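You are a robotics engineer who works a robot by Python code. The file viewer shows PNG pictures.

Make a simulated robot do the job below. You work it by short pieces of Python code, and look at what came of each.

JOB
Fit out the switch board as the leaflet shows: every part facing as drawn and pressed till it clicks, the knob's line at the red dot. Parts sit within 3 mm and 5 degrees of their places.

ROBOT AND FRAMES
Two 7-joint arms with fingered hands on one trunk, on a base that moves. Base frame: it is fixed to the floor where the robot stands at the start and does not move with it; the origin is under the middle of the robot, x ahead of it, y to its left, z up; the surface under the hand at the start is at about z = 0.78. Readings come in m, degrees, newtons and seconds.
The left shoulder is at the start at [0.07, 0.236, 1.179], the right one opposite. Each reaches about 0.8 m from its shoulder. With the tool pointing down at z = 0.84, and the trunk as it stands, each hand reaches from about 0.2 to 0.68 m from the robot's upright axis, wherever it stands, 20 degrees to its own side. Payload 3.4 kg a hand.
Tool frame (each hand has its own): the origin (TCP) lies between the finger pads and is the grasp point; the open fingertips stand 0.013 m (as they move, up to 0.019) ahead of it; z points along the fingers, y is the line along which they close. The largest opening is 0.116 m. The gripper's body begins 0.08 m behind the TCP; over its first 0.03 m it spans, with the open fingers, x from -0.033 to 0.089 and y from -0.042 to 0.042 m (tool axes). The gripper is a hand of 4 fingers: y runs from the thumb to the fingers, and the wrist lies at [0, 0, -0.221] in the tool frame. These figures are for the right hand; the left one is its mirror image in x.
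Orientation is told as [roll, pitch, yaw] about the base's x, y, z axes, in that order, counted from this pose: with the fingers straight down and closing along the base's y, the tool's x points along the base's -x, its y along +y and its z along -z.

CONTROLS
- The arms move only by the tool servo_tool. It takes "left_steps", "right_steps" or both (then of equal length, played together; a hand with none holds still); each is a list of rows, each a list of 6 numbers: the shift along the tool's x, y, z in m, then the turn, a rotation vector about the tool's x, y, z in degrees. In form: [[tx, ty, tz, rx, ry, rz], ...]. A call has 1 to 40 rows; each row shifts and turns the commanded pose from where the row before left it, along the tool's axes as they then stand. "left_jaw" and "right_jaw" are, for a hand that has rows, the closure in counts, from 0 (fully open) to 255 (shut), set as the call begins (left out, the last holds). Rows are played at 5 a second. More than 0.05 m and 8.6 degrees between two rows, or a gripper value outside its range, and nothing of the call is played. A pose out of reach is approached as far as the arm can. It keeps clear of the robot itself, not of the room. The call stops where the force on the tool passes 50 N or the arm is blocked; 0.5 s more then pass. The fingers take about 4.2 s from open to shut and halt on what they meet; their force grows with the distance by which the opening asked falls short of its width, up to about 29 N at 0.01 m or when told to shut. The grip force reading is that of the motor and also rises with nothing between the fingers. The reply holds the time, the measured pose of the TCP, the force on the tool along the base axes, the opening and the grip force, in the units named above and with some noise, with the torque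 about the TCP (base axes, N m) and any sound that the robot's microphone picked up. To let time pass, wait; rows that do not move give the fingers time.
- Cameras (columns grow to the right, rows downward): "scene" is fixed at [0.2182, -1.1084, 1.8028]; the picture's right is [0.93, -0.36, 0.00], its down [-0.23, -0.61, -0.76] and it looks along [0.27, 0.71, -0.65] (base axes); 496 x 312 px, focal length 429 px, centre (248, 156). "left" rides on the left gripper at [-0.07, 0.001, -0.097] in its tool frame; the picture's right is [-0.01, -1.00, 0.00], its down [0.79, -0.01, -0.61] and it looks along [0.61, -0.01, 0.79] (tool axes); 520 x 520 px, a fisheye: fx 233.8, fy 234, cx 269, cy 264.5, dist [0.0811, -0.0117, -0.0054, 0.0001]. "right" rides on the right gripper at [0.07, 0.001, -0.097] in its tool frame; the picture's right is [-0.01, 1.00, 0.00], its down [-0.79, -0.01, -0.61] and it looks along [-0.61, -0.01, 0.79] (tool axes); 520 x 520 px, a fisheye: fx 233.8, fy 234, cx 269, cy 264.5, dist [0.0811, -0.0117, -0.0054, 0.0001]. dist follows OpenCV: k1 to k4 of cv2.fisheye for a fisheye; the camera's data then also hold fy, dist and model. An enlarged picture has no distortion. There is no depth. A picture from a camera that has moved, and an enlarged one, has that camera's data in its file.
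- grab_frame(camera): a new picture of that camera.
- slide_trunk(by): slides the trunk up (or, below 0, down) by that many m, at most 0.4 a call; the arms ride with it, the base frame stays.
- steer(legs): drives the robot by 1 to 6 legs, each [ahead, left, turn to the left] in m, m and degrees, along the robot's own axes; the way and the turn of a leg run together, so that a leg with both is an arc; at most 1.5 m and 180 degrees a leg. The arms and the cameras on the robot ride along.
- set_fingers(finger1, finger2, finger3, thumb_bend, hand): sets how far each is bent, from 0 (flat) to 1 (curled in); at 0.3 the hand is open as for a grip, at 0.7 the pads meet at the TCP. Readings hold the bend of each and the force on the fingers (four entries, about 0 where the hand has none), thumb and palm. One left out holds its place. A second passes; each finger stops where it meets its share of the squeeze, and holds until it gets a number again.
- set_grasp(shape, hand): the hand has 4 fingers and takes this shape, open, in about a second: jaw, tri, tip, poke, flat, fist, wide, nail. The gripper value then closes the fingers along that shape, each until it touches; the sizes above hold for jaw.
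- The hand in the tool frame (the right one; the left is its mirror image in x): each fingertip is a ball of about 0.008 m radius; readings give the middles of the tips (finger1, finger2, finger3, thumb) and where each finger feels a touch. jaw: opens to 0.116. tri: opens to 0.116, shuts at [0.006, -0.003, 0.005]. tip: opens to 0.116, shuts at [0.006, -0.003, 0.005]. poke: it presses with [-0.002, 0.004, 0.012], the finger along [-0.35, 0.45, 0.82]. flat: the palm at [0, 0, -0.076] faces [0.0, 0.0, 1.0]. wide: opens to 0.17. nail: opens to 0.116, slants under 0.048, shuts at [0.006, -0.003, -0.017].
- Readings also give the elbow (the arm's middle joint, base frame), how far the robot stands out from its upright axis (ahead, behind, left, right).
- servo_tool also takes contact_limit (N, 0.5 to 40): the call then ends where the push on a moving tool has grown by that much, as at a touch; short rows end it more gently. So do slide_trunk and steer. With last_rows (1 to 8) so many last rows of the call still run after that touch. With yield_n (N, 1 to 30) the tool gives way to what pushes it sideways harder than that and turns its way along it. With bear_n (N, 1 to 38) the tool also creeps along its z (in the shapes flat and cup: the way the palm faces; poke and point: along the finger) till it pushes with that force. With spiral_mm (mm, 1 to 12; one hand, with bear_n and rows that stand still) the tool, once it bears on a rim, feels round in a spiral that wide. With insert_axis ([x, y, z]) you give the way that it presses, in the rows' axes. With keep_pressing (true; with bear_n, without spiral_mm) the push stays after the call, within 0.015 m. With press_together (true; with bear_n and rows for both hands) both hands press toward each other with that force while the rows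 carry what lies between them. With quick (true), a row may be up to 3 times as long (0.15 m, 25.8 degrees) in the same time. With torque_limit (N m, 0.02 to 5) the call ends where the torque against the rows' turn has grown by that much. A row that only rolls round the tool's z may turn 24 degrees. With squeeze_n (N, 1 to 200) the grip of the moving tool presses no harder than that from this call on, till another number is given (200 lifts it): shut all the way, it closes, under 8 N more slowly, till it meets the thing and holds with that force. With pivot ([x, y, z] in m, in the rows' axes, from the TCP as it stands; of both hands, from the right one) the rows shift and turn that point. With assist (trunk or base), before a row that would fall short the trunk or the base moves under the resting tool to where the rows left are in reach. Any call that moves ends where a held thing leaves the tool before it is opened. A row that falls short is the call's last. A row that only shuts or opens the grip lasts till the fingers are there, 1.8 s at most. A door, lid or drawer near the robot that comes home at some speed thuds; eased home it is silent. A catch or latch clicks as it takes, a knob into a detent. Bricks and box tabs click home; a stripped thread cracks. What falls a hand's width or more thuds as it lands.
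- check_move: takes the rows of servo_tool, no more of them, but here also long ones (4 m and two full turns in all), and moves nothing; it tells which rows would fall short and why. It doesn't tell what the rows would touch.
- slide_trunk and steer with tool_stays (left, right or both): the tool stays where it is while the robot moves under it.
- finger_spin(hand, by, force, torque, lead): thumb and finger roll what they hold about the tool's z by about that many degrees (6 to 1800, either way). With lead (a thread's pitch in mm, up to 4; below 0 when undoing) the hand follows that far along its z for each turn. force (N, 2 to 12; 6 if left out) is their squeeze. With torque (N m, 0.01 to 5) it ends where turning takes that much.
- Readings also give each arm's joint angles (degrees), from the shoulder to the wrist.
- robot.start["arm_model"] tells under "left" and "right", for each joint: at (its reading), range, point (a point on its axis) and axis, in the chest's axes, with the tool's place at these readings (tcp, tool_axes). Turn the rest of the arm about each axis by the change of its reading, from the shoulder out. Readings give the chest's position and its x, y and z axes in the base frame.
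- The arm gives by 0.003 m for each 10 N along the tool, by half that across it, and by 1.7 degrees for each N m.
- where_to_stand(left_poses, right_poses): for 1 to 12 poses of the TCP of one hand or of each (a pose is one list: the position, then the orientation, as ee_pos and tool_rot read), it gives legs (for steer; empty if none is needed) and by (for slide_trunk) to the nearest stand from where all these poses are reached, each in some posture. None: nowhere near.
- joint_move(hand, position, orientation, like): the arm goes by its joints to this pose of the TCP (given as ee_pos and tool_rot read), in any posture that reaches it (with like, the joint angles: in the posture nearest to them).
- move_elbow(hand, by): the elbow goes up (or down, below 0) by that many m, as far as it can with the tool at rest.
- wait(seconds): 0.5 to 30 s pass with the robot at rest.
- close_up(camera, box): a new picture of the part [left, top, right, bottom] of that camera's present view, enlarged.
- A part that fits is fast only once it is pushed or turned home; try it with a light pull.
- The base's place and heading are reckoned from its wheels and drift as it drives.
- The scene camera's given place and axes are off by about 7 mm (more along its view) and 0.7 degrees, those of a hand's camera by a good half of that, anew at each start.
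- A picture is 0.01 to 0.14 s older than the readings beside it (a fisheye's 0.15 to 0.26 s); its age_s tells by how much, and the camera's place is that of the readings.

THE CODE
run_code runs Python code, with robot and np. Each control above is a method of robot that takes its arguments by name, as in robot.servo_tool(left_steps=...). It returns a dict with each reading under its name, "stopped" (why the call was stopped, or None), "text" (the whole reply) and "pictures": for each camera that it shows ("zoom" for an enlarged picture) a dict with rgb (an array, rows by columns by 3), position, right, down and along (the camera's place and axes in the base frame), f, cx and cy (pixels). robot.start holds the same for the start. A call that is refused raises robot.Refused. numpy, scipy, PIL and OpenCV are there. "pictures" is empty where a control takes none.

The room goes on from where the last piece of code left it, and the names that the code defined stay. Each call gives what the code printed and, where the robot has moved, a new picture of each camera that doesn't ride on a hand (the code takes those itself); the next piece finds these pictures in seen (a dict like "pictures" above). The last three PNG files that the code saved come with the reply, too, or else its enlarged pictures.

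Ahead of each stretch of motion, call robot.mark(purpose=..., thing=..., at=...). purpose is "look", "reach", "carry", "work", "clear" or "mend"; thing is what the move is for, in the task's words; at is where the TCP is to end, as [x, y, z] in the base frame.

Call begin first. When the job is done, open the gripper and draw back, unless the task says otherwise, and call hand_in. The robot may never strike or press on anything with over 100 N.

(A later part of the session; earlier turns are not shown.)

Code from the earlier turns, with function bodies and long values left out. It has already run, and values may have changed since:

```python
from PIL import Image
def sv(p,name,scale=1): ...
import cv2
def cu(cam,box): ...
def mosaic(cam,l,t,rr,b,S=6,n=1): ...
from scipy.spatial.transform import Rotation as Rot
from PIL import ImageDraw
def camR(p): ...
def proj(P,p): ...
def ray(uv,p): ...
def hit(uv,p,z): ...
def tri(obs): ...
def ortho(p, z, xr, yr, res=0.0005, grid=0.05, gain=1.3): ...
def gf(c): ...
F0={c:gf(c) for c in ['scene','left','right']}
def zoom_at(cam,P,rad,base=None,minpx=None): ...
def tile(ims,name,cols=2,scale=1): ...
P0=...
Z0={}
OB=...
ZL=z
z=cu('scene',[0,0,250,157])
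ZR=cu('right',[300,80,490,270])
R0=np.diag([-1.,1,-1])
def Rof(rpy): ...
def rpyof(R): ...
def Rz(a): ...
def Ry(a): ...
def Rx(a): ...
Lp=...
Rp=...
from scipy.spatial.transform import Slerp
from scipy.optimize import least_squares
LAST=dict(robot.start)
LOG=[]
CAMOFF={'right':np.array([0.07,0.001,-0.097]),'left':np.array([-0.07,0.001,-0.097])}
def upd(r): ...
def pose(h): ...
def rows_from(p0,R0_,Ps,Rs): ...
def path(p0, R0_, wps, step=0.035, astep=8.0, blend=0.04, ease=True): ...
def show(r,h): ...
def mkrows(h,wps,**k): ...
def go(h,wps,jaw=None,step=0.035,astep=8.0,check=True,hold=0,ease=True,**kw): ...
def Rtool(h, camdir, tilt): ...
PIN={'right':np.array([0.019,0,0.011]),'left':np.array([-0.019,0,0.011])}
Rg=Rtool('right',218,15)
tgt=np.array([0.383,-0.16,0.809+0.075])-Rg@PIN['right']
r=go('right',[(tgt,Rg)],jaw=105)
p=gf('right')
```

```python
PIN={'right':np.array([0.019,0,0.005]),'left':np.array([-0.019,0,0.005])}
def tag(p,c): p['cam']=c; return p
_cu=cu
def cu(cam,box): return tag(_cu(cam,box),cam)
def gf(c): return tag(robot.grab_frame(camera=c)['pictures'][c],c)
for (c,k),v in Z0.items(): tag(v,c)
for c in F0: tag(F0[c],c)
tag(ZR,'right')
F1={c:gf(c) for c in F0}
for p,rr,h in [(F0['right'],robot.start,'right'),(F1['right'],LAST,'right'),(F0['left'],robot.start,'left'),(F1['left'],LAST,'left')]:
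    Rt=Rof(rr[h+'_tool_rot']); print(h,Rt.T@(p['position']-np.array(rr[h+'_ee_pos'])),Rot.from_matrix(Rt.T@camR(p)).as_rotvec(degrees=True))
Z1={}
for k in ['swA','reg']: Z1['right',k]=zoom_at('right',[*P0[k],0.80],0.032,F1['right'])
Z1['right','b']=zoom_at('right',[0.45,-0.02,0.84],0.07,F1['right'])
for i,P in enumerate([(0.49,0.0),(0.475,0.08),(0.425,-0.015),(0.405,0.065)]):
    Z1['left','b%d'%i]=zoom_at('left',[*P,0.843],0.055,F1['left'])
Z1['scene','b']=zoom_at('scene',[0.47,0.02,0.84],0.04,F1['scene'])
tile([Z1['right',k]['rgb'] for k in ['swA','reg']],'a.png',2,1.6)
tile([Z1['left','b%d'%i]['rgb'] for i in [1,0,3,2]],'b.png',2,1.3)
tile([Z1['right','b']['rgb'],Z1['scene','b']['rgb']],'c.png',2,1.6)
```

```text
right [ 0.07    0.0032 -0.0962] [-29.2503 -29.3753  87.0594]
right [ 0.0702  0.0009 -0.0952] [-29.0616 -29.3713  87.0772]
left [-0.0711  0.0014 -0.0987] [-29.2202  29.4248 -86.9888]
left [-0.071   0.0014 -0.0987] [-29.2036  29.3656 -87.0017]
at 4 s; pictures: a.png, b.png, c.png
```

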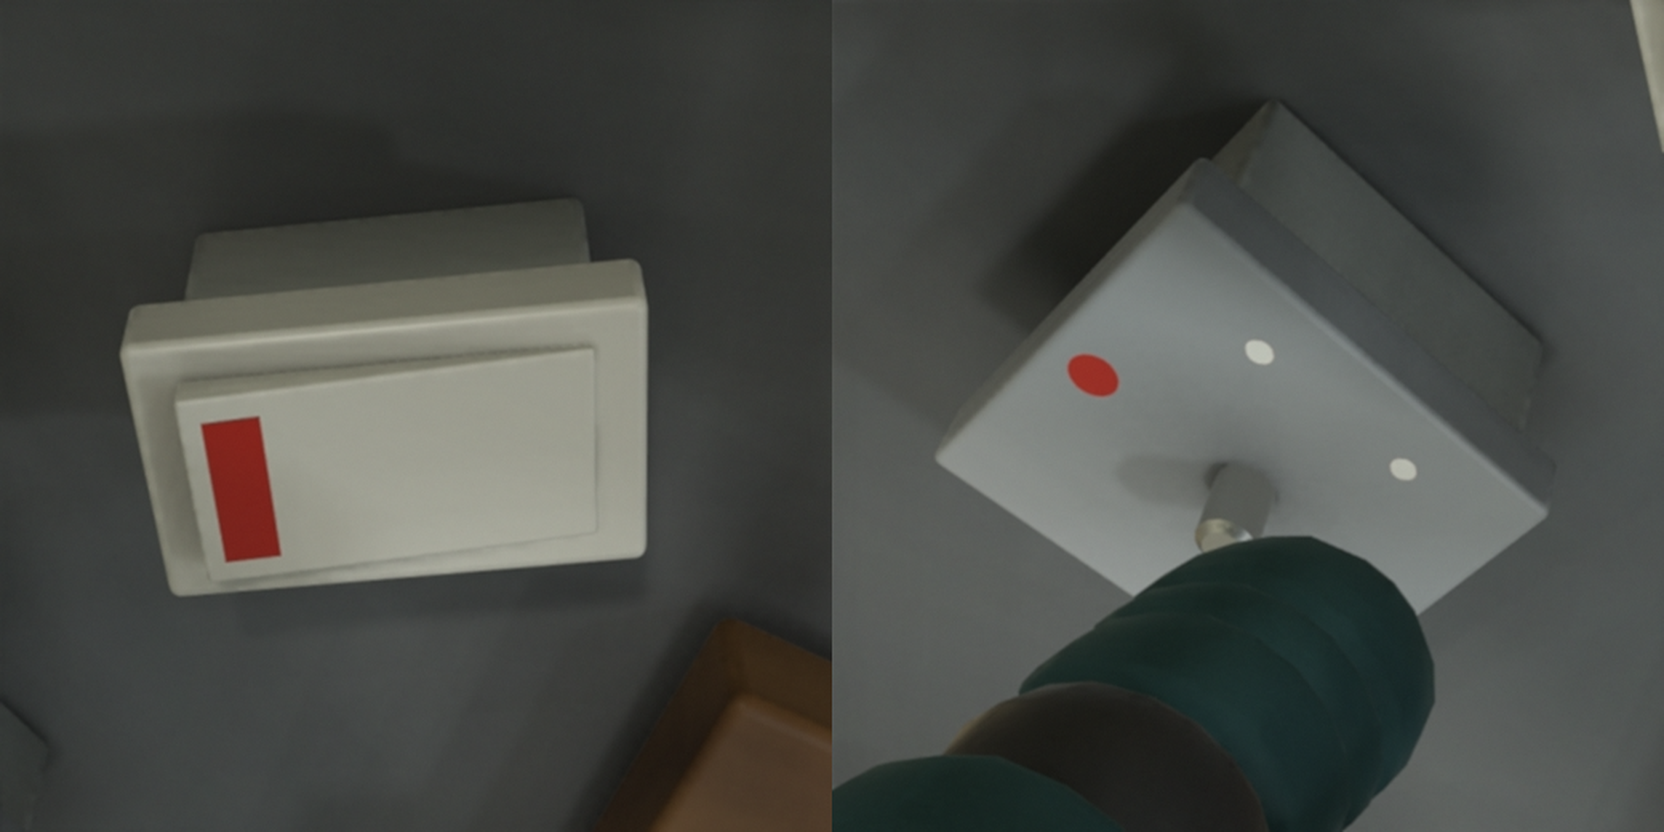

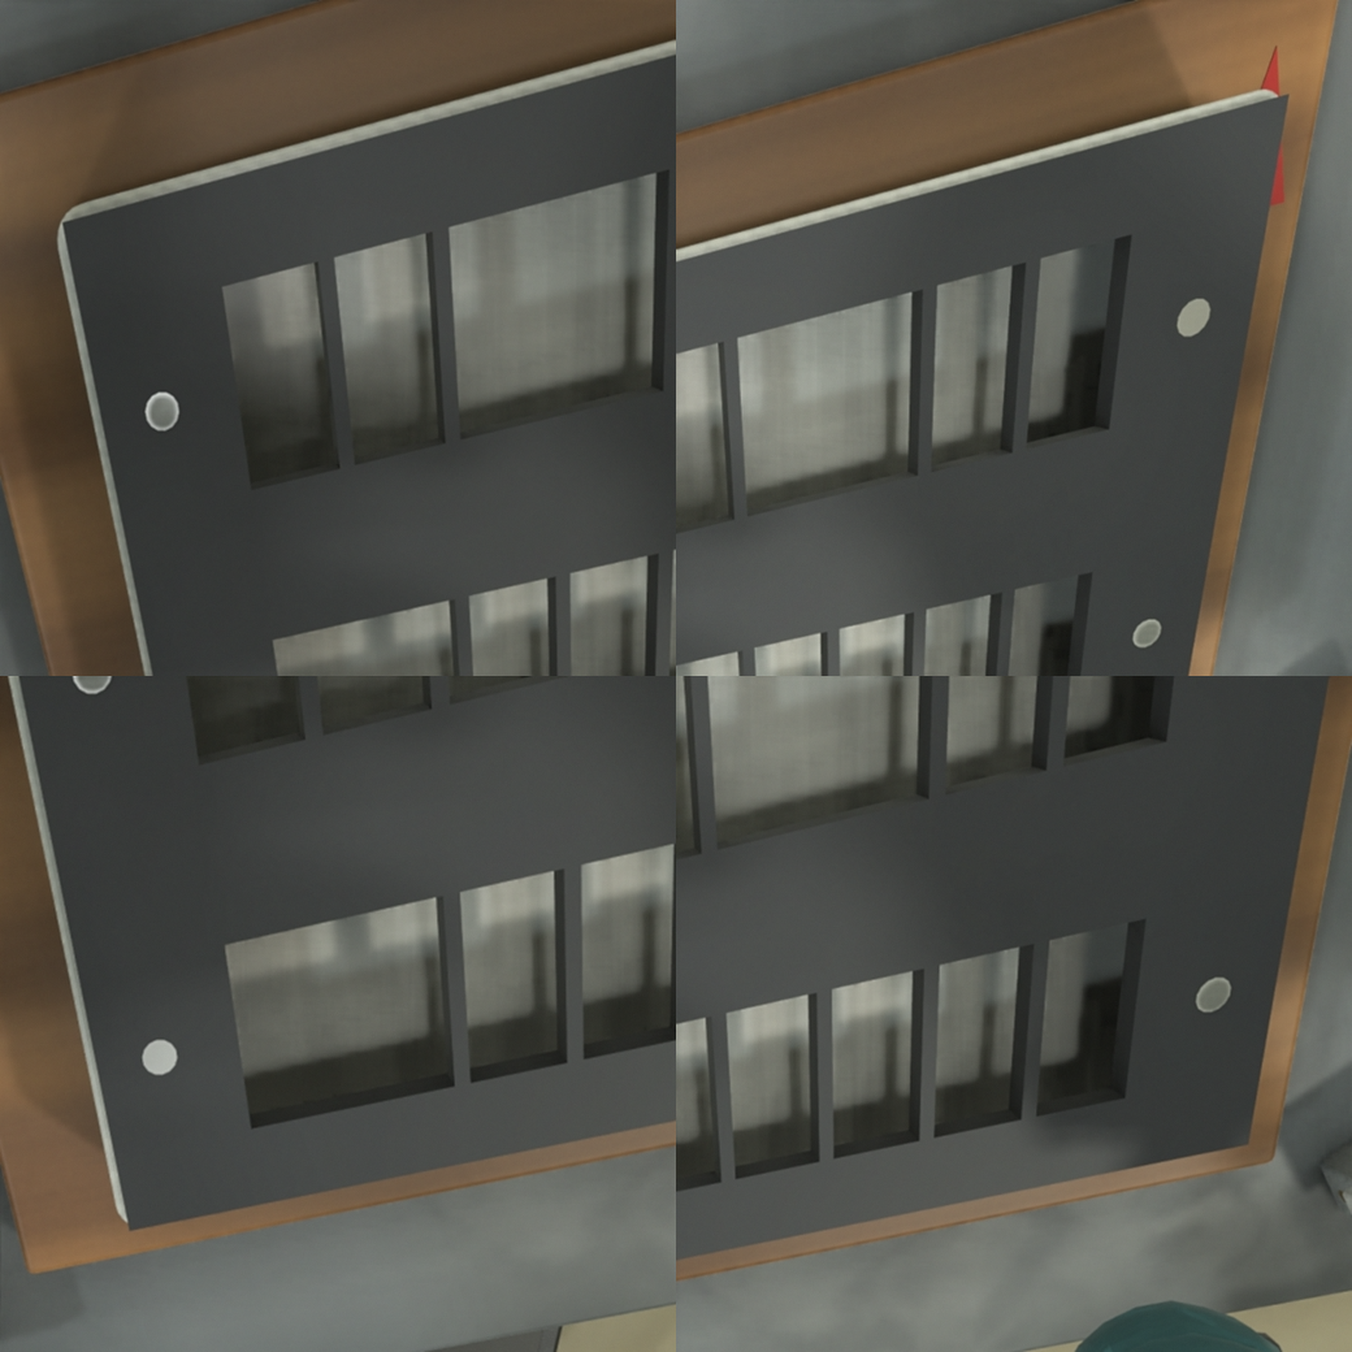

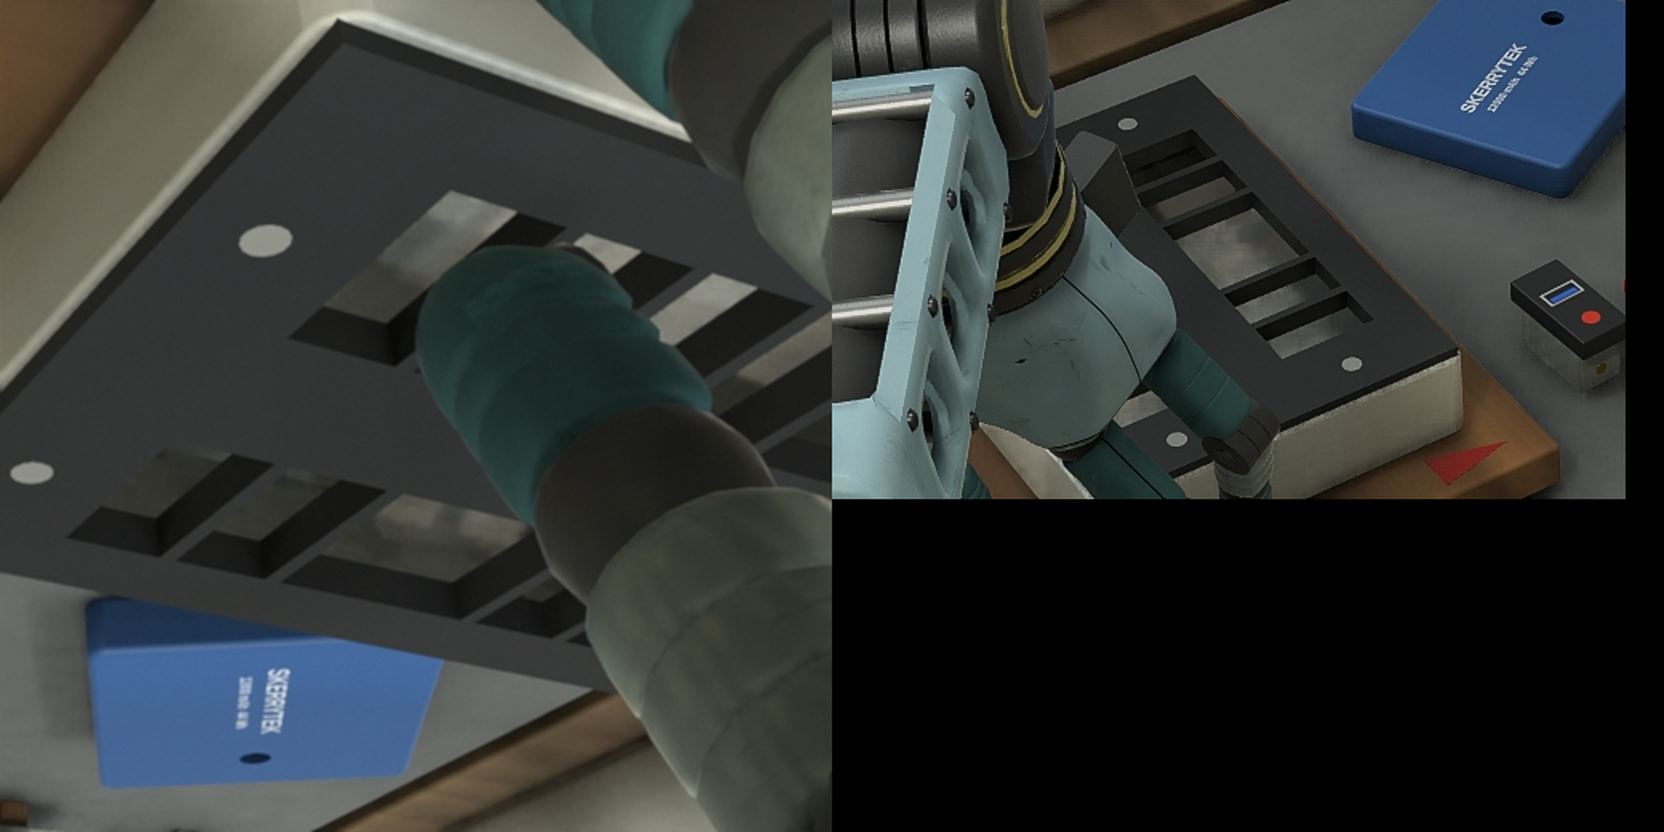

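```python
CAL={c:np.zeros(6) for c in ['scene','left','right']}
def cor(p,cal=None,extra=None):
    d=(cal or CAL)[p['cam']]
    if extra is not None: d=d+extra
    R=camR(p);q=dict(p);q['position']=p['position']+R@d[:3];R2=R@Rot.from_rotvec(d[3:]).as_matrix()
    q['right'],q['down'],q['along']=R2.T;return q
def blob(p,uv,z,rad,kind):
    # centroid of a mark near pixel uv, measured in the plane z; returns pixel
    c=hit(uv,p,z);res=rad/14
    for it in range(2):
        h=rad*1.8
        im=ortho(p,z,(c[0]-h,c[0]+h),(c[1]-h,c[1]+h),res,grid=0,gain=1).astype(float)
        g={'red':im[...,0]-im[...,1],'bright':im.mean(-1),'dark':-im.mean(-1)}[kind]
        n=g.shape[0];yy,xx=np.mgrid[:n,:g.shape[1]];rr=np.hypot(yy-n/2+.5,xx-n/2+.5)*res
        fg=np.median(g[rr<rad*.5]);bg=np.median(g[(rr>rad*1.4)&(rr<rad*1.8)])
        if fg-bg<15: return None
        m=((g-bg)/(fg-bg)>.5).astype(np.uint8);nl,lab=cv2.connectedComponents(m)
        l=lab[n//2,n//2]
        if l==0: return None
        m=lab==l
        if (m&(rr>1.75*rad)).any(): return None
        c=np.array([c[0]+h-(yy[m].mean()+.5)*res,c[1]+h-(xx[m].mean()+.5)*res,z])
    return proj(c,p)
MK={'reg':(0.813,.002,'red'),'sock':(0.813,.004,'dark'),'usb1':(0.813,.0035,'red'),'usb2':(0.813,.0035,'red'),'swA':(0.815,.006,'red'),
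'sFR':(0.843,.0035,'bright'),'sNR':(0.843,.0035,'bright'),'sFL':(0.843,.0035,'bright'),'sNL':(0.843,.0035,'bright'),'rw1':(0.813,.0013,'bright'),'rw2':(0.813,.0013,'bright')}
raw=[(k if k!='screw' else 'sFR',uv,p) for k,o in OB.items() if k!='leafcorner' for uv,p in o]
raw+=[('swA',(241/1.6,490/1.6),Z1['right','swA']),('reg',((1093-832)/1.6,375/1.6),Z1['right','reg']),('rw1',((1259-832)/1.6,352/1.6),Z1['right','reg']),('rw2',((1403-832)/1.6,469/1.6),Z1['right','reg']),
('rw1',(247.5,222),Z0['right','reg']),('rw2',(309.5,238.5),Z0['right','reg']),('rw1',(400.5,133),Z0['left','swA']),('rw2',(363.5,120),Z0['left','swA']),
('sNR',(265/1.6,241/1.6),Z1['right','b']),('sFR',(31/1.6,473/1.6),Z1['right','b']),
('sFL',(162/1.3,411/1.3),Z1['left','b1']),('sFR',((1193-676)/1.3,317/1.3),Z1['left','b0']),('sNL',(160/1.3,(1057-676)/1.3),Z1['left','b3']),('sNR',((1213-676)/1.3,(995-676)/1.3),Z1['left','b2']),
('sFL',((1128-832)/1.6,124/1.6),Z1['scene','b']),('sFR',((1351-832)/1.6,364/1.6),Z1['scene','b']),('sNR',((1177-832)/1.6,439/1.6),Z1['scene','b']),
('sNR',(243/2,776/2),ZR),('sFL',(505/2,826/2),ZR),('sNL',(552/2,698/2),ZR)]
PO=[]
for k,uv,p in raw:
    q=blob(p,uv,*MK[k])
    if q is None: print('miss',k,p['cam']);continue
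    PO.append((k,q,p))
def vkey(p): return (p['cam'],tuple(np.round(p['position'],3)))
def BA(PO,sig_t=0.0004,sig_r=0.001,verbose=True):
    names=sorted({k for k,_,_ in PO});views=sorted({vkey(p) for _,_,p in PO if p['cam']!='scene'});cams=['scene','left','right']
    X0=[tri([(uv,cor(p)) for k,uv,p in PO if k==n])[0] for n in names]
    x0=np.concatenate([np.concatenate([CAL[c] for c in cams]),np.ravel(X0),np.zeros(6*len(views))])
    pre=[(names.index(k),cams.index(p['cam']),views.index(vkey(p)) if p['cam']!='scene' else -1,camR(p),p['position'],camR(p).T@ray(uv,p)) for k,uv,p in PO]
    def res(x):
        C=x[:18].reshape(3,6);X=x[18:18+3*len(names)].reshape(-1,3);V=x[18+3*len(names):].reshape(-1,6);out=[]
        for i,c,v,R,o,d in pre:
            e=C[c]+(V[v] if v>=0 else 0)
            q=cv2.Rodrigues(e[3:])[0].T@(R.T@(X[i]-o)-e[:3]);q/=np.linalg.norm(q)
            out+=list((q-d)/(0.0003 if c==0 else 0.0007))
        out+=list(C[0]/np.array([.007,.007,.012,.012,.012,.012]))+list((C[1:]/np.array([.003]*3+[.006]*3)).ravel())+list((V/np.array([sig_t]*3+[sig_r]*3)).ravel())
        zs=[X[names.index(n)][2] for n in ['sFR','sNR','sFL','sNL']];out+=list((zs-np.mean(zs))/0.0001)
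        zs=[X[names.index(n)][2] for n in ['reg','sock','usb1','usb2','rw1','rw2'] if n in names];out+=list((zs-np.mean(zs))/0.0002)
        return np.array(out)
    s=least_squares(res,x0,x_scale=0.001);x=s.x;cov=np.linalg.inv(s.jac.T@s.jac);sd=np.sqrt(np.diag(cov))
    for i,c in enumerate(cams):
        CAL[c]=x[6*i:6*i+6]
        if verbose: print(c,CAL[c][:3]*1000,np.degrees(CAL[c][3:]),'sd',sd[6*i:6*i+3]*1000)
    X={n:x[18+3*i:21+3*i] for i,n in enumerate(names)}
    if verbose:
        print('cost',s.cost,len(PO))
        for i,n in enumerate(names): print(n,X[n],sd[18+3*i:21+3*i]*1000)
        print(x[18+3*len(names):].reshape(-1,6)*1000)
    return X
X=BA(PO)
print(np.linalg.norm(X['sFR']-X['sFL']),np.linalg.norm(X['sFR']-X['sNR']))
zt=zoom_at('right',pose('right')[0]+pose('right')[1]@np.array([0,0,0.005]),0.05,F1['right']);Z1['right','tips']=zt
def drawpts(p,P,col=(255,0,255),S=2,I=None,rad=None):
    I=I or Image.fromarray(np.clip(p['rgb']*1.3,0,255).astype(np.uint8)).resize((p['rgb'].shape[1]*S,p['rgb'].shape[0]*S),Image.LANCZOS);d=ImageDraw.Draw(I)
    for q in proj(np.array(P),p)*S: d.ellipse([q[0]-1,q[1]-1,q[0]+1,q[1]+1],fill=col)
    return I
def circ(c,p,r=0.008):
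    d=c-p['position'];d/=np.linalg.norm(d);a=np.cross(d,[0.3,0.2,1]);a/=np.linalg.norm(a);b=np.cross(d,a)
    return [c+r*(np.cos(t)*a+np.sin(t)*b) for t in np.linspace(0,6.28,40)]+[c]
p0,Rt=pose('right');q=cor(zt)
drawpts(q,sum([circ(p0+Rt@np.array([sx*.019,sy*.0423,.005]),q) for sx in(1,-1) for sy in (1,-1)],[])).save('a.png')
```

```text
scene [4.1734 0.3655 1.7428] [0.2939 0.3206 0.213 ] sd [4.4651 3.9945 5.065 ]
left [-0.7602 -1.7762 -1.2534] [-0.0698  0.0328 -0.0915] sd [1.857  1.7373 2.0636]
right [-4.4639  1.8808  4.1981] [-0.2709 -0.083   0.0215] sd [1.3416 1.7028 1.6621]
cost 5.160520348093368 37
reg [ 0.4641 -0.2104  0.8102] [1.0732 1.3012 2.2383]
rw1 [ 0.4516 -0.1981  0.8102] [1.0653 1.294  2.2402]
rw2 [ 0.4559 -0.1811  0.8102] [1.0679 1.3089 2.2383]
sFL [0.4709 0.1128 0.84  ] [1.4716 1.8225 2.1638]
sFR [ 0.5081 -0.0494  0.84  ] [1.1994 1.4977 2.1612]
sNL [0.4025 0.0971 0.84  ] [1.4206 1.7634 2.1631]
sNR [ 0.4397 -0.065   0.84  ] [1.1279 1.4345 2.1591]
sock [ 0.5786 -0.1747  0.8102] [1.2339 1.4972 2.2424]
swA [ 0.3988 -0.1747  0.8134] [1.059  1.2896 2.2344]
usb1 [ 0.6071 -0.0236  0.8102] [1.4273 1.6963 2.2384]
usb2 [ 0.5288 -0.4413  0.8103] [1.492  1.7071 2.2548]
[[-0.0135 -0.0316 -0.0223 -0.0338  0.0159 -0.0444]
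 [ 0.1394  0.1262  0.1054 -0.3098  0.1754  0.33  ]
 [-0.2187 -0.0928 -0.0307  0.1785 -0.2157 -0.3196]]
0.16636597051425395 0.07011443222002489
at 4 s; pictures: a.png
```

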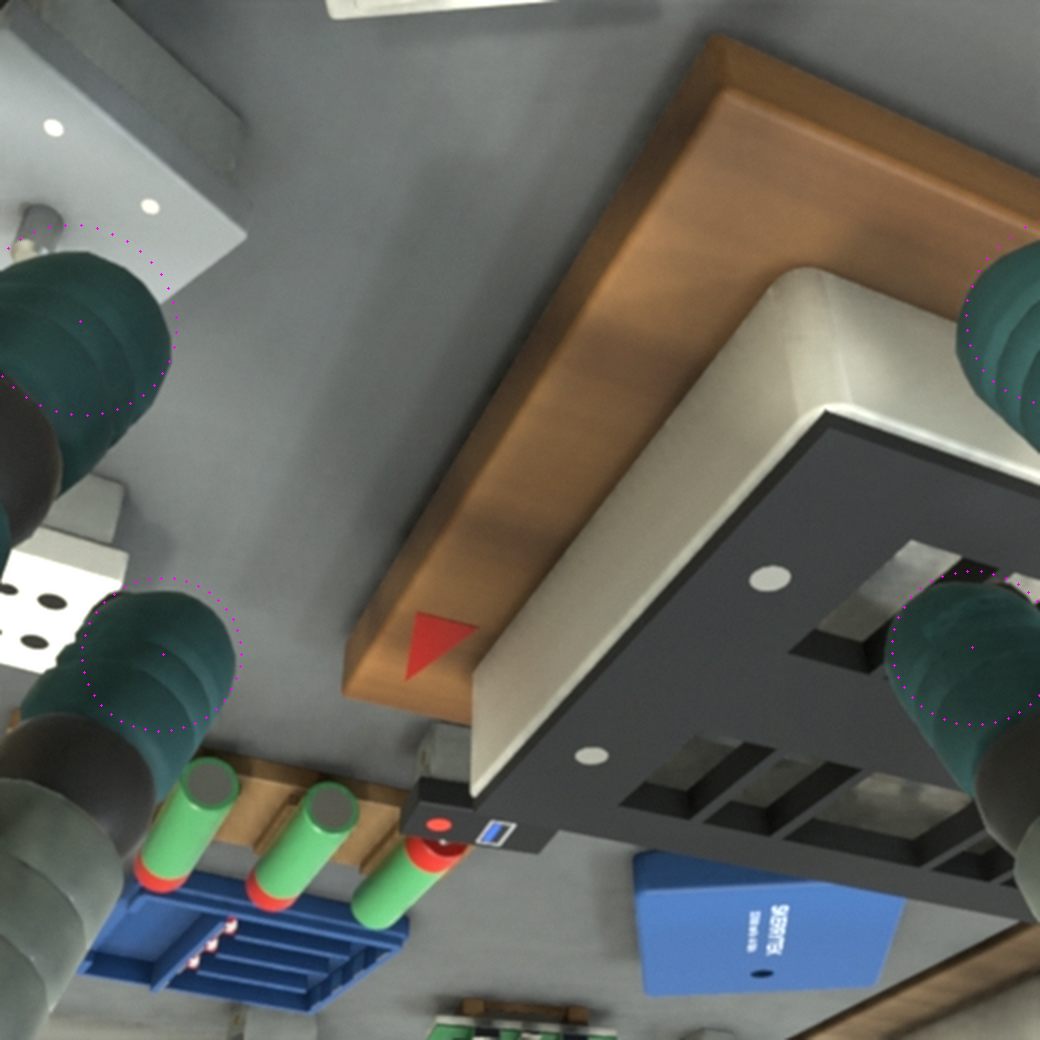

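```python
TZ=[]
for h,w in [('right',0.0423),('left',0.066)]:
    p0,Rt=pose(h)
    s=1 if h=='right' else -1
    for sx in (s,-s):
        for sy in (-s,s):
            c=np.array([sx*.019,sy*w,.005])
            z=zoom_at(h,p0+Rt@c,0.02,cor(F1[h]));TZ.append((h,c,z))
ims=[]
for h,c,z in TZ:
    p0,Rt=pose(h);q=cor(z)
    ims.append(np.array(drawpts(q,circ(p0+Rt@c,q),S=1)))
tile(ims,'a.png',4,0.8)
```

```text
at 4 s; pictures: a.png
```

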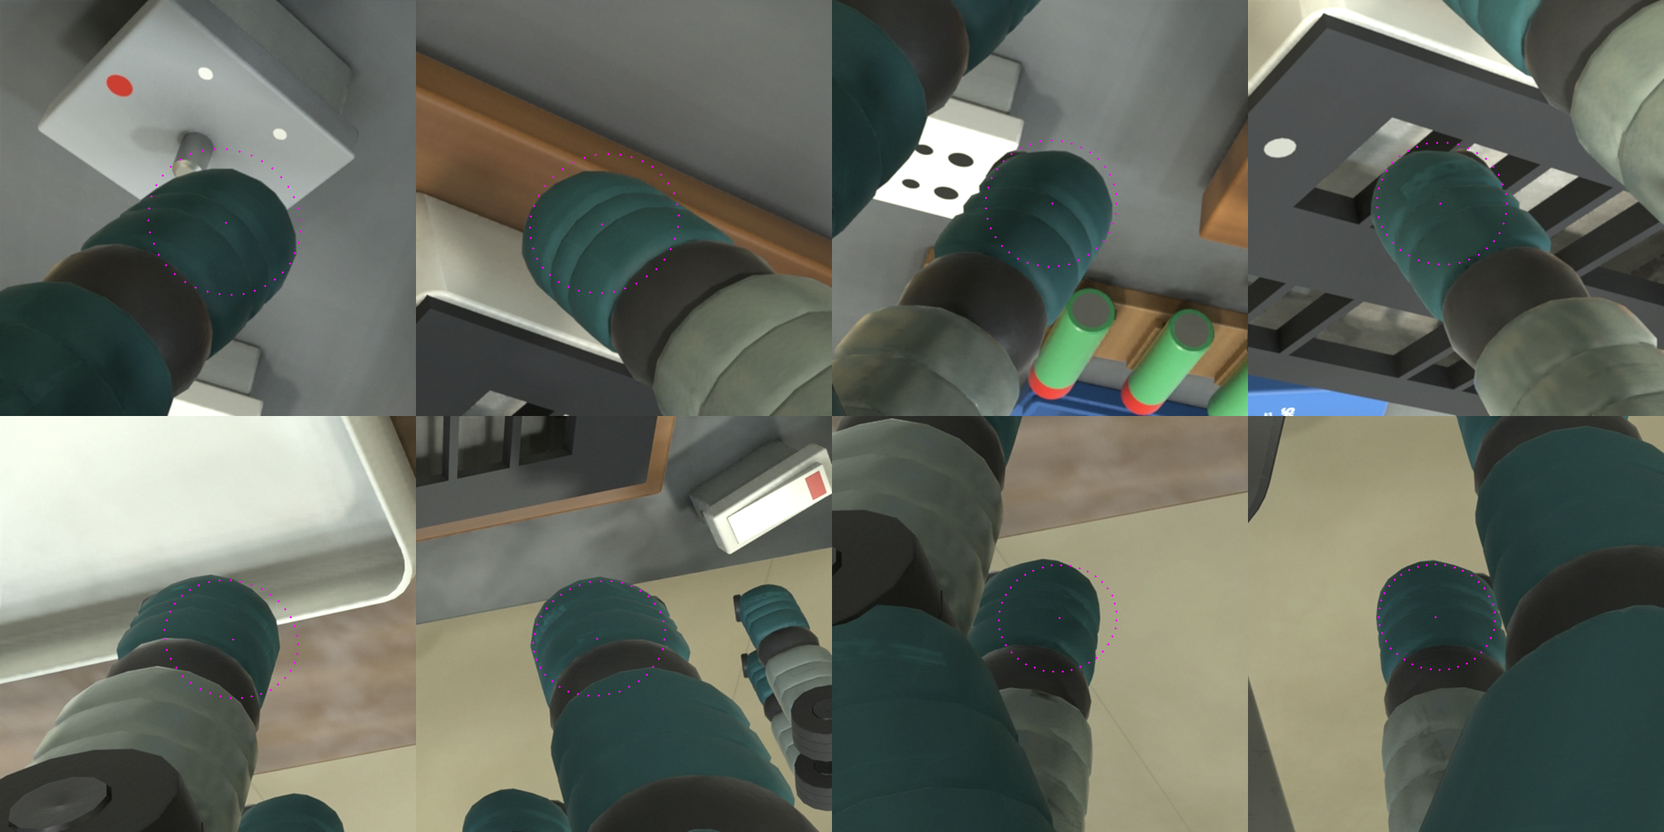

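```python
from scipy.ndimage import map_coordinates, gaussian_filter, gaussian_filter1d
RTC={'right':Rot.from_rotvec([-29.18,-29.38,87.04],degrees=True).as_matrix(),'left':Rot.from_rotvec([-29.2,29.39,-87.02],degrees=True).as_matrix()}
def sil(h,c,z):
    p0,Rt=pose(h);q=cor(z);C=p0+Rt@c;uv=proj(C,q)
    g=gaussian_filter((z['rgb'][...,1].astype(float)-z['rgb'][...,0])/(z['rgb'][...,1].astype(float)+z['rgb'][...,0]+10),1.0)
    inward=1 if (c[1]<0)==(h=='right') else -1
    pts=[]
    for a in np.radians(np.linspace(-5,100,12)):
        d=np.array([inward*np.cos(a),-np.sin(a)]);rs=np.arange(30,130,0.5)
        v=map_coordinates(g,[uv[1]+d[1]*rs-.5,uv[0]+d[0]*rs-.5],order=1)
        i=np.argmax(v<0.11);pts.append(camR(z).T@ray(uv+d*rs[i],z))
    return np.array(pts)
for h in ['right','left']:
    D=[(c,sil(h,c,z)) for hh,c,z in TZ if hh==h]
    def res(x):
        Rc=RTC[h]@Rot.from_rotvec(x[3:6]).as_matrix();oc=CAMOFF[h]+RTC[h]@x[:3];out=[]
        for c,d in D:
            v=Rc.T@(c-oc);out+=list((np.linalg.norm(np.cross(d,v),axis=1)-x[6])/0.0005)
        out+=list((x[3:6]-CAL[h][3:])/0.003)+[(x[6]-0.008)/0.0003]
        return np.array(out)
    s=least_squares(res,np.r_[CAL[h],0.008]);print(h,s.x[:3]*1000,np.degrees(s.x[3:6]),s.x[6],s.cost,'BA',CAL[h][:3]*1000)
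    print(np.round(s.fun[:48].reshape(4,12)*.5,1))
```

```text
right [-4.0482 -0.9734  3.5188] [-0.3998 -0.0965  0.1048] 0.007552227003924369 4.202768331055984 BA [-4.4639  1.8808  4.1981]
[[-0.1 -0.2 -0.2 -0.2 -0.2 -0.2 -0.2 -0.2 -0.2 -0.1 -0.1 -0.1]
 [-0.2 -0.2 -0.2 -0.2 -0.2 -0.1 -0.2 -0.1 -0.  -0.1 -0.1 -0.1]
 [-0.  -0.1 -0.1 -0.   0.   0.1  0.1  0.2  0.2  0.2  0.2  0.2]
 [-0.1 -0.1 -0.1  0.   0.1  0.1  0.2  0.3  0.2  0.2  0.3  0.4]]
left [ 0.3228 -1.3282 -1.2824] [-0.1926  0.0216 -0.1193] 0.007714163302798028 3.7102837319961264 BA [-0.7602 -1.7762 -1.2534]
[[ 0.1 -0.1 -0.1 -0.  -0.2 -0.1 -0.2 -0.2 -0.1 -0.2 -0.2 -0.3]
 [ 0.2 -0.  -0.  -0.1 -0.1 -0.2 -0.1 -0.2 -0.1 -0.2 -0.2 -0.4]
 [ 0.  -0.1 -0.1 -0.1 -0.   0.   0.1  0.1  0.2  0.2  0.4  0.4]
 [-0.  -0.1 -0.1 -0.1 -0.   0.   0.1  0.1  0.2  0.2  0.3  0.2]]
at 4 s; pictures: none, as the robot has not moved
```

```python
PRI={'right':np.r_[np.array([-4.05,-0.8,3.5])/1000,np.radians([-0.35,-0.09,0.08])],'left':np.r_[np.array([0.3,-1.3,-1.3])/1000,np.radians([-0.15,0.02,-0.11])]}
TC={h:(RTC[h]@Rot.from_rotvec(PRI[h][3:]).as_matrix(),CAMOFF[h]+RTC[h]@PRI[h][:3]) for h in PRI}
def BA(PO,sig_t=0.0007,sig_r=0.0015,verbose=True):
    names=sorted({k for k,_,_ in PO});views=sorted({vkey(p) for _,_,p in PO if p['cam']!='scene'});cams=['scene','left','right']
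    X0=[tri([(uv,cor(p)) for k,uv,p in PO if k==n])[0] for n in names]
    x0=np.concatenate([np.concatenate([CAL[c] for c in cams]),np.ravel(X0),np.zeros(6*len(views))])
    pre=[(names.index(k),cams.index(p['cam']),views.index(vkey(p)) if p['cam']!='scene' else -1,camR(p),p['position'],camR(p).T@ray(uv,p)) for k,uv,p in PO]
    def res(x):
        C=x[:18].reshape(3,6);X=x[18:18+3*len(names)].reshape(-1,3);V=x[18+3*len(names):].reshape(-1,6);out=[]
        for i,c,v,R,o,d in pre:
            e=C[c]+(V[v] if v>=0 else 0)
            q=cv2.Rodrigues(e[3:])[0].T@(R.T@(X[i]-o)-e[:3]);q/=np.linalg.norm(q)
            out+=list((q-d)/(0.0002 if c==0 else 0.0004))
        out+=list(C[0]/np.array([.007,.007,.012,.012,.012,.012]))+list(((C[1:]-[PRI['left'],PRI['right']])/np.array([.0008]*3+[.004]*3)).ravel())+list((V/np.array([sig_t]*3+[sig_r]*3)).ravel())
        zs=[X[names.index(n)][2] for n in ['sFR','sNR','sFL','sNL']];out+=list((zs-np.mean(zs))/0.0001)
        zs=[X[names.index(n)][2] for n in ['reg','sock','usb1','usb2','rw1','rw2'] if n in names];out+=list((zs-np.mean(zs))/0.0002)
        return np.array(out)
    s=least_squares(res,x0,x_scale=0.001);x=s.x;cov=np.linalg.inv(s.jac.T@s.jac);sd=np.sqrt(np.diag(cov))
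    for i,c in enumerate(cams):
        CAL[c]=x[6*i:6*i+6]
        if verbose: print(c,CAL[c][:3]*1000,np.degrees(CAL[c][3:]),'sd',sd[6*i:6*i+3]*1000)
    X={n:x[18+3*i:21+3*i] for i,n in enumerate(names)}
    if verbose:
        print('cost',s.cost,len(PO))
        for i,n in enumerate(names): print(n,X[n],sd[18+3*i:21+3*i]*1000)
        print(x[18+3*len(names):].reshape(-1,6)*1000)
    return X
X=BA(PO)
def vpose(h,fr=None):
    q=cor(fr or gf(h));R=camR(q)@TC[h][0].T;return q['position']-R@TC[h][1],R
print(vpose('right')[0],rpyof(vpose('right')[1]),pose('right')[0])
# manual corner fit of switch dimensions
z=cor(Z1['right','swA']);zs=cor(Z0['scene','swA']);z0=cor(Z0['right','swA'])
zt_=X['reg'][2]-0.0002
for nm,p,uvs in [('r1',z,np.array([(121,353),(647,300),(646,557),(173,597)])/1.6),('r0',z0,[(170,324),(285,199),(327,267),(214,384)])]:
    Q=np.array([hit(uv,p,zt_) for uv in uvs]);print(nm,Q.mean(0),[round(np.linalg.norm(Q[i]-Q[i-1])*1000,1) for i in range(4)])
zb=X['sFR'][2]-0.0003
Bc=np.mean([X[k] for k in ['sFR','sNR','sFL','sNL']],0);d=X['sFL']+X['sNL']-X['sFR']-X['sNR'];Byaw=np.degrees(np.arctan2(d[1],d[0]))-90;print(Bc,Byaw)
def toB(P): return (np.array(P)-Bc)@Rz(Byaw)
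for key,uvs in [('b1',[(222,287),(252,490),(319,261),(335,257),(433,232),(449,227),(63,222)]),('b0',[(1131-676,235),(1109-676,429),(1288-676,95)]),('b3',[(225,944-676),(251,1128-676),(443,896-676),(460,892-676),(129,1230-676)]),('b2',[(1145-676,919-676),(1125-676,1097-676),(1248-676,1144-676)])]:
    for uv in uvs: print(key,toB(hit(np.array(uv)/1.3,cor(Z1['left',key]),zb))*1000)
```

```text
scene [2.4946 2.1261 2.0773] [0.323  0.3417 0.2825] sd [3.4756 2.9458 4.2875]
left [-0.0139 -1.4762 -1.0656] [-0.1821 -0.0513 -0.0829] sd [0.7458 0.6986 0.7149]
right [-4.531  -0.2142  3.738 ] [-0.3648 -0.0285  0.1321] sd [0.6746 0.6965 0.6744]
cost 4.229119785895719 37
reg [ 0.4626 -0.2105  0.8095] [0.8195 0.8345 1.1917]
rw1 [ 0.4501 -0.1983  0.8095] [0.8037 0.8084 1.1953]
rw2 [ 0.4544 -0.1813  0.8095] [0.7961 0.7877 1.1918]
sFL [0.4698 0.1127 0.8394] [0.9042 0.9563 1.101 ]
sFR [ 0.5068 -0.0496  0.8394] [0.8041 0.7609 1.0972]
sNL [0.4013 0.097  0.8394] [0.8883 0.9227 1.0987]
sNR [ 0.4384 -0.0653  0.8394] [0.7529 0.7235 1.0906]
sock [ 0.5771 -0.175   0.8096] [0.9397 0.8969 1.1899]
swA [ 0.3974 -0.1749  0.8129] [0.7828 0.762  1.1932]
usb1 [ 0.6059 -0.0239  0.8096] [0.9983 0.8925 1.1898]
usb2 [ 0.527  -0.4414  0.8096] [1.1673 1.4214 1.2168]
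[[-0.2404 -0.1349  0.1794 -0.0789 -0.1749  0.0665]
 [ 0.5042  0.5548  0.0879 -0.6383  0.5238  0.5749]
 [-0.8725 -0.1063  0.0942  0.602  -0.3727 -0.447 ]]
[ 0.395  -0.1503  0.8995] [  0.1348 -14.9317  37.8523] [ 0.3941 -0.1503  0.9011]
r1 [ 0.388  -0.1657  0.8093] [np.float64(21.6), np.float64(44.7), np.float64(21.9), np.float64(44.7)]
r0 [ 0.3884 -0.1639  0.8093] [np.float64(21.8), np.float64(44.6), np.float64(21.6), np.float64(44.5)]
[0.4541 0.0237 0.8394] 12.870422346755333
b1 [53.9894 66.7296 -0.2788]
b1 [16.0755 66.5241 -0.2788]
b1 [54.0754 46.8684 -0.2788]
b1 [54.0421 43.6367 -0.2788]
b1 [53.9218 24.0557 -0.2788]
b1 [54.051  20.8851 -0.2788]
b1 [71.2591 95.8364 -0.2788]
b0 [ 53.8953 -67.2898  -0.2788]
b0 [ 16.1224 -67.4266  -0.2788]
b0 [ 71.0367 -96.5803  -0.2788]
b3 [-16.1233  66.6316  -0.2788]
b3 [-54.0285  66.6926  -0.2788]
b3 [-16.3077  24.1841  -0.2788]
b3 [-16.275   20.9359  -0.2788]
b3 [-71.1787  96.0858  -0.2788]
b2 [-16.3748 -67.2923  -0.2788]
b2 [-54.0482 -67.4508  -0.2788]
b2 [-71.3542 -96.8021  -0.2788]
at 4 s; pictures: none, as the robot has not moved
```

```python
PITCH=0.0228
SLOT={'F1':(.035,2.5*PITCH,1),'F2':(.035,1.5*PITCH,1),'F3':(.035,0,2),'F4':(.035,-1.5*PITCH,1),'F5':(.035,-2.5*PITCH,1),
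      'N1':(-.035,2*PITCH,2),'N2':(-.035,.5*PITCH,1),'N3':(-.035,-.5*PITCH,1),'N4':(-.035,-1.5*PITCH,1),'N5':(-.035,-2.5*PITCH,1)}
MD=dict(L=.0225,W=.011,T=.008,l=.018,w=.009,H=.030)
def modboxes(n,D=None):
    D=D or MD;e=(n-1)*PITCH/2
    return [(np.array([-D['L'],-D['W']-e,-D['T']]),np.array([D['L'],D['W']+e,0])),(np.array([-D['l'],-D['w']-e,-D['H']]),np.array([D['l'],D['w']+e,-D['T']]))]
def occl(P,o,boxes,m=0.0):
    d=o-P;oc=np.zeros(len(P),bool)
    for lo,hi in boxes:
        with np.errstate(all='ignore'):
            a=(lo-m-P)/d;b=(hi+m-P)/d
        t0=np.minimum(a,b).max(1);t1=np.maximum(a,b).min(1);oc|=(t1>np.maximum(t0,0))&(t0<1)
    return oc
def boxsamples(boxes,o,sp=0.0015,rr=0.0008,crease=True):
    # returns specs (box index, axis, sides, fraction, rounding shift), weight
    S=[]
    for bi,(lo,hi) in enumerate(boxes):
        for ax in range(3):
            a,b=[k for k in range(3) if k!=ax]
            for sa in (0,1):
                for sb in (0,1):
                    fa=(o[a]>hi[a]) if sa else (o[a]<lo[a]);fb=(o[b]>hi[b]) if sb else (o[b]<lo[b])
                    if not(fa or fb) or (fa and fb and not crease): continue
                    ln=hi[ax]-lo[ax];n=max(2,int((ln-.003)/sp))
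                    for t in np.linspace(.002/ln,1-.002/ln,n):
                        f=np.zeros(3);f[ax]=t;f[a]=sa;f[b]=sb;P=lo+f*(hi-lo)
                        out=np.zeros(3);out[a]=2*sa-1;out[b]=2*sb-1
                        if fa and fb: sh=-rr*out*(1-.7071)
                        else:
                            nn=np.cross(np.eye(3)[ax],o-P);nn/=np.linalg.norm(nn);nn*=np.sign(nn@out);sh=-rr*out+rr*nn
                        if occl(P[None],o,[bx for j,bx in enumerate(boxes) if j!=bi],0.0005)[0]: continue
                        S.append((bi,ax,f,sh,0.4 if fa and fb else 1.0))
    return S
def boxpts(boxes,S): return np.array([boxes[bi][0]+f*(boxes[bi][1]-boxes[bi][0])+sh for bi,ax,f,sh,w in S]),np.array([np.eye(3)[s[1]] for s in S]),np.array([s[4] for s in S])
def prep(p):
    if 'sm' not in p:
        f=p['rgb'].astype(np.float32);p['sm']=np.sqrt(cv2.GaussianBlur(f,(0,0),1.1)+4)
        b=cv2.GaussianBlur(f,(0,0),1.5);t=((b[...,1]-b[...,0])/(b[...,1]+b[...,0]+10)>0.10)&(np.abs(b[...,2]-b[...,1])<0.25*b[...,1])
        p['teal']=cv2.dilate(t.astype(np.uint8),np.ones((11,11),np.uint8))
    return p
def search(p,P,Tn,wmm,thr=0.035):
    prep(p);uv=proj(P,p);t=proj(P+Tn*1e-4,p)-uv;t/=np.linalg.norm(t,axis=1)[:,None]+1e-12;nrm=np.stack([-t[:,1],t[:,0]],1)
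    dep=(P-p['position'])@p['along'];w=max(2.5,float(np.median(wmm/1000*p['f']/np.maximum(dep,0.02))));rs=np.arange(-w,w+.01,0.5)
    Q=uv[:,None]+nrm[:,None]*rs[None,:,None];Hh,Ww=p['rgb'].shape[:2]
    ok=((Q[...,0]>2)&(Q[...,0]<Ww-3)&(Q[...,1]>2)&(Q[...,1]<Hh-3)).all(1)&(dep>0.02)
    V=0
    for o in (-2,0,2):
        QQ=Q+t[:,None]*o
        V=V+np.stack([map_coordinates(p['sm'][...,c],[QQ[...,1]-.5,QQ[...,0]-.5],order=1,mode='nearest') for c in range(3)],-1)/3
    G=np.linalg.norm(np.gradient(V,axis=1),axis=-1)*2/1.73
    i=np.argmax(np.minimum(G,10)**0.6*np.exp(-.5*(rs/(w*.9))**2),1);g=G[np.arange(len(i)),i]
    for _ in range(4):
        ii=np.clip(i,1,len(rs)-2);ar=np.arange(len(i));i=np.where(G[ar,ii+1]>G[ar,ii],ii+1,np.where(G[ar,ii-1]>G[ar,ii],ii-1,ii))
    ok&=(g>thr)&(i>0)&(i<len(rs)-1)
    q=uv+nrm*rs[i][:,None];qi=np.clip(q.astype(int),0,[Ww-1,Hh-1]);ok&=p['teal'][qi[:,1],qi[:,0]]==0
    return q,nrm,ok
def fit(pics,sampler,t,R,free=(0,1,2,5),wins=(2.5,1.2,0.6,0.4),prior=None,verbose=True):
    # sampler(o_local,pic,t,R)->(P,T,w) in the object's frame; free: indexes of (tx,ty,tz,rx,ry,rz) in base axes
    t=np.array(t,float);free=list(free);t00=t.copy();R00=R.copy()
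    for wmm in wins:
        D=[]
        for p in pics:
            P,Tn,w=sampler(R.T@(p['position']-t),p,t,R)
            q,n,ok=search(p,P@R.T+t,Tn@R.T,wmm)
            sc=np.maximum(p['f']/np.maximum((P@R.T+t-p['position'])@p['along'],.02)*0.00012,0.4)
            D.append((p,P[ok],q[ok],n[ok],(w/sc)[ok]))
        def ap(x):
            d=np.zeros(6);d[free]=x;return t+d[:3],Rot.from_rotvec(d[3:]).as_matrix()@R
        def res(x):
            tt,RR=ap(x);out=[((proj(P@RR.T+tt,p)-q)*n).sum(1)*w for p,P,q,n,w in D]
            if prior is not None: out.append(np.repeat(np.r_[tt-t00,Rot.from_matrix(RR@R00.T).as_rotvec()]/np.array(prior)/3,9))
            return np.concatenate(out)
        s=least_squares(res,np.zeros(len(free)),loss='cauchy',f_scale=max(1.0,wmm*1.5),x_scale=np.array([.001]*3+[.02]*3)[free]);t,R=ap(s.x)
    global FITD;FITD=D
    if verbose: print('fit t',t,'rpy',Rot.from_matrix(R).as_euler('xyz',degrees=True).round(2),'n',len(s.fun),'inl',int((np.abs(s.fun)<1.5).sum()),'med',round(float(np.median(np.abs(s.fun))),2))
    return t,R
def modsamp(n,crease=True):
    def f(o,p,t,R):
        b=modboxes(n);return boxpts(b,boxsamples(b,o,crease=crease))
    return f
def overlay(p,items,S=2,gain=1.4):
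    I=Image.fromarray(np.clip(p['rgb']*gain,0,255).astype(np.uint8)).resize((int(p['rgb'].shape[1]*S),int(p['rgb'].shape[0]*S)),Image.LANCZOS)
    for (sm,t,R),col in zip(items,[(255,0,255),(0,255,0),(255,255,0),(0,255,255)]*4):
        P,_,_=sm(R.T@(p['position']-t),p,t,R);drawpts(p,P@R.T+t,col,S,I)
    return np.array(I)
FILLED=set();OCC=[]
def boardsamp(o,p,t,R):
    segs=[];occ=[]
    for k,(x,y,n) in SLOT.items():
        if k in FILLED:
            lo,hi=modboxes(n)[0];occ.append((lo+[x,y,MD['T']],hi+[x,y,MD['T']]));continue
        a=.0188;b=.0098+(n-1)*PITCH/2
        c=[(x-a,y-b),(x+a,y-b),(x+a,y+b),(x-a,y+b)];segs+=[(c[i-1],c[i]) for i in range(4)]
    c=[(-.071,-.096),(.071,-.096),(.071,.096),(-.071,.096)];segs+=[(c[i-1],c[i]) for i in range(4)]
    P=[];T=[]
    for a,b in segs:
        a=np.array([*a,0]);b=np.array([*b,0]);l=np.linalg.norm(b-a)
        for s in np.linspace(.0015,l-.0015,int(l/.0025)): P.append(a+(b-a)*s/l);T.append((b-a)/l)
    for sx in (1,-1):
        for sy in (1,-1):
            for a in np.linspace(0,6.283,16,endpoint=False): P.append([sx*.035+.0035*np.cos(a),sy*.083+.0035*np.sin(a),0.0002]);T.append([-np.sin(a),np.cos(a),0])
    P=np.array(P);T=np.array(T);ok=~occl(P,o,occ,0.001);P=P[ok];T=T[ok];w=np.ones(len(P))
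    if occ:
        S=boxsamples(occ,o,sp=0.0025,crease=False)
        if S:
            P2,T2,w2=boxpts(occ,S);P=np.r_[P,P2];T=np.r_[T,T2];w=np.r_[w,w2*.6]
    ok=np.ones(len(P),bool)
    for bx,tt,RR in OCC: ok&=~occl((P@R.T+t-tt)@RR,RR.T@(p['position']-tt),bx,0.0015)
    return P[ok],T[ok],w[ok]
pa=cor(Z1['right','swA'])
tA,RA=fit([pa],modsamp(1),[0.388,-0.1657,0.8093],Rz(-50),free=(0,1,5))
tA2,RA2=fit([pa],modsamp(1),tA,RA,free=range(6))
tR,RR_=fit([cor(Z1['right','reg'])],modsamp(2),[0.467,-0.194,0.8093],Rz(-104),free=(0,1,2,5))
ts,Rs_=fit([cor(Z0['scene','swA'])],modsamp(1),tA,RA,free=(0,1,5))
lb=[cor(Z1['left','b%d'%i]) for i in range(4)]
tB,RB=fit(lb,boardsamp,Bc-[0,0,.0003],Rz(Byaw),wins=(1,.6,.4))
tile([overlay(pa,[(modsamp(1),tA,RA)],1.5),overlay(cor(Z1['right','reg']),[(modsamp(2),tR,RR_)],1.5),overlay(cor(Z0['scene','swA']),[(modsamp(1),ts,Rs_),(modsamp(2),tR,RR_)],3)[200:900,550:1330],overlay(lb[0],[(boardsamp,tB,RB)],1.5)],'a.png',2)
```

```text
fit t [ 0.3881 -0.1657  0.8093] rpy [  0.     0.   -48.07] n 93 inl 84 med 0.51
fit t [ 0.3867 -0.1675  0.8137] rpy [  1.53   1.   -47.58] n 130 inl 124 med 0.32
fit t [ 0.4653 -0.1945  0.8105] rpy [   0.    0. -104.] n 160 inl 152 med 0.54
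fit t [ 0.3885 -0.1646  0.8093] rpy [  0.     0.   -48.49] n 155 inl 113 med 1.03
fit t [0.4543 0.0237 0.8405] rpy [ 0.    0.   12.86] n 1362 inl 1342 med 0.03
at 4 s; pictures: a.png
```

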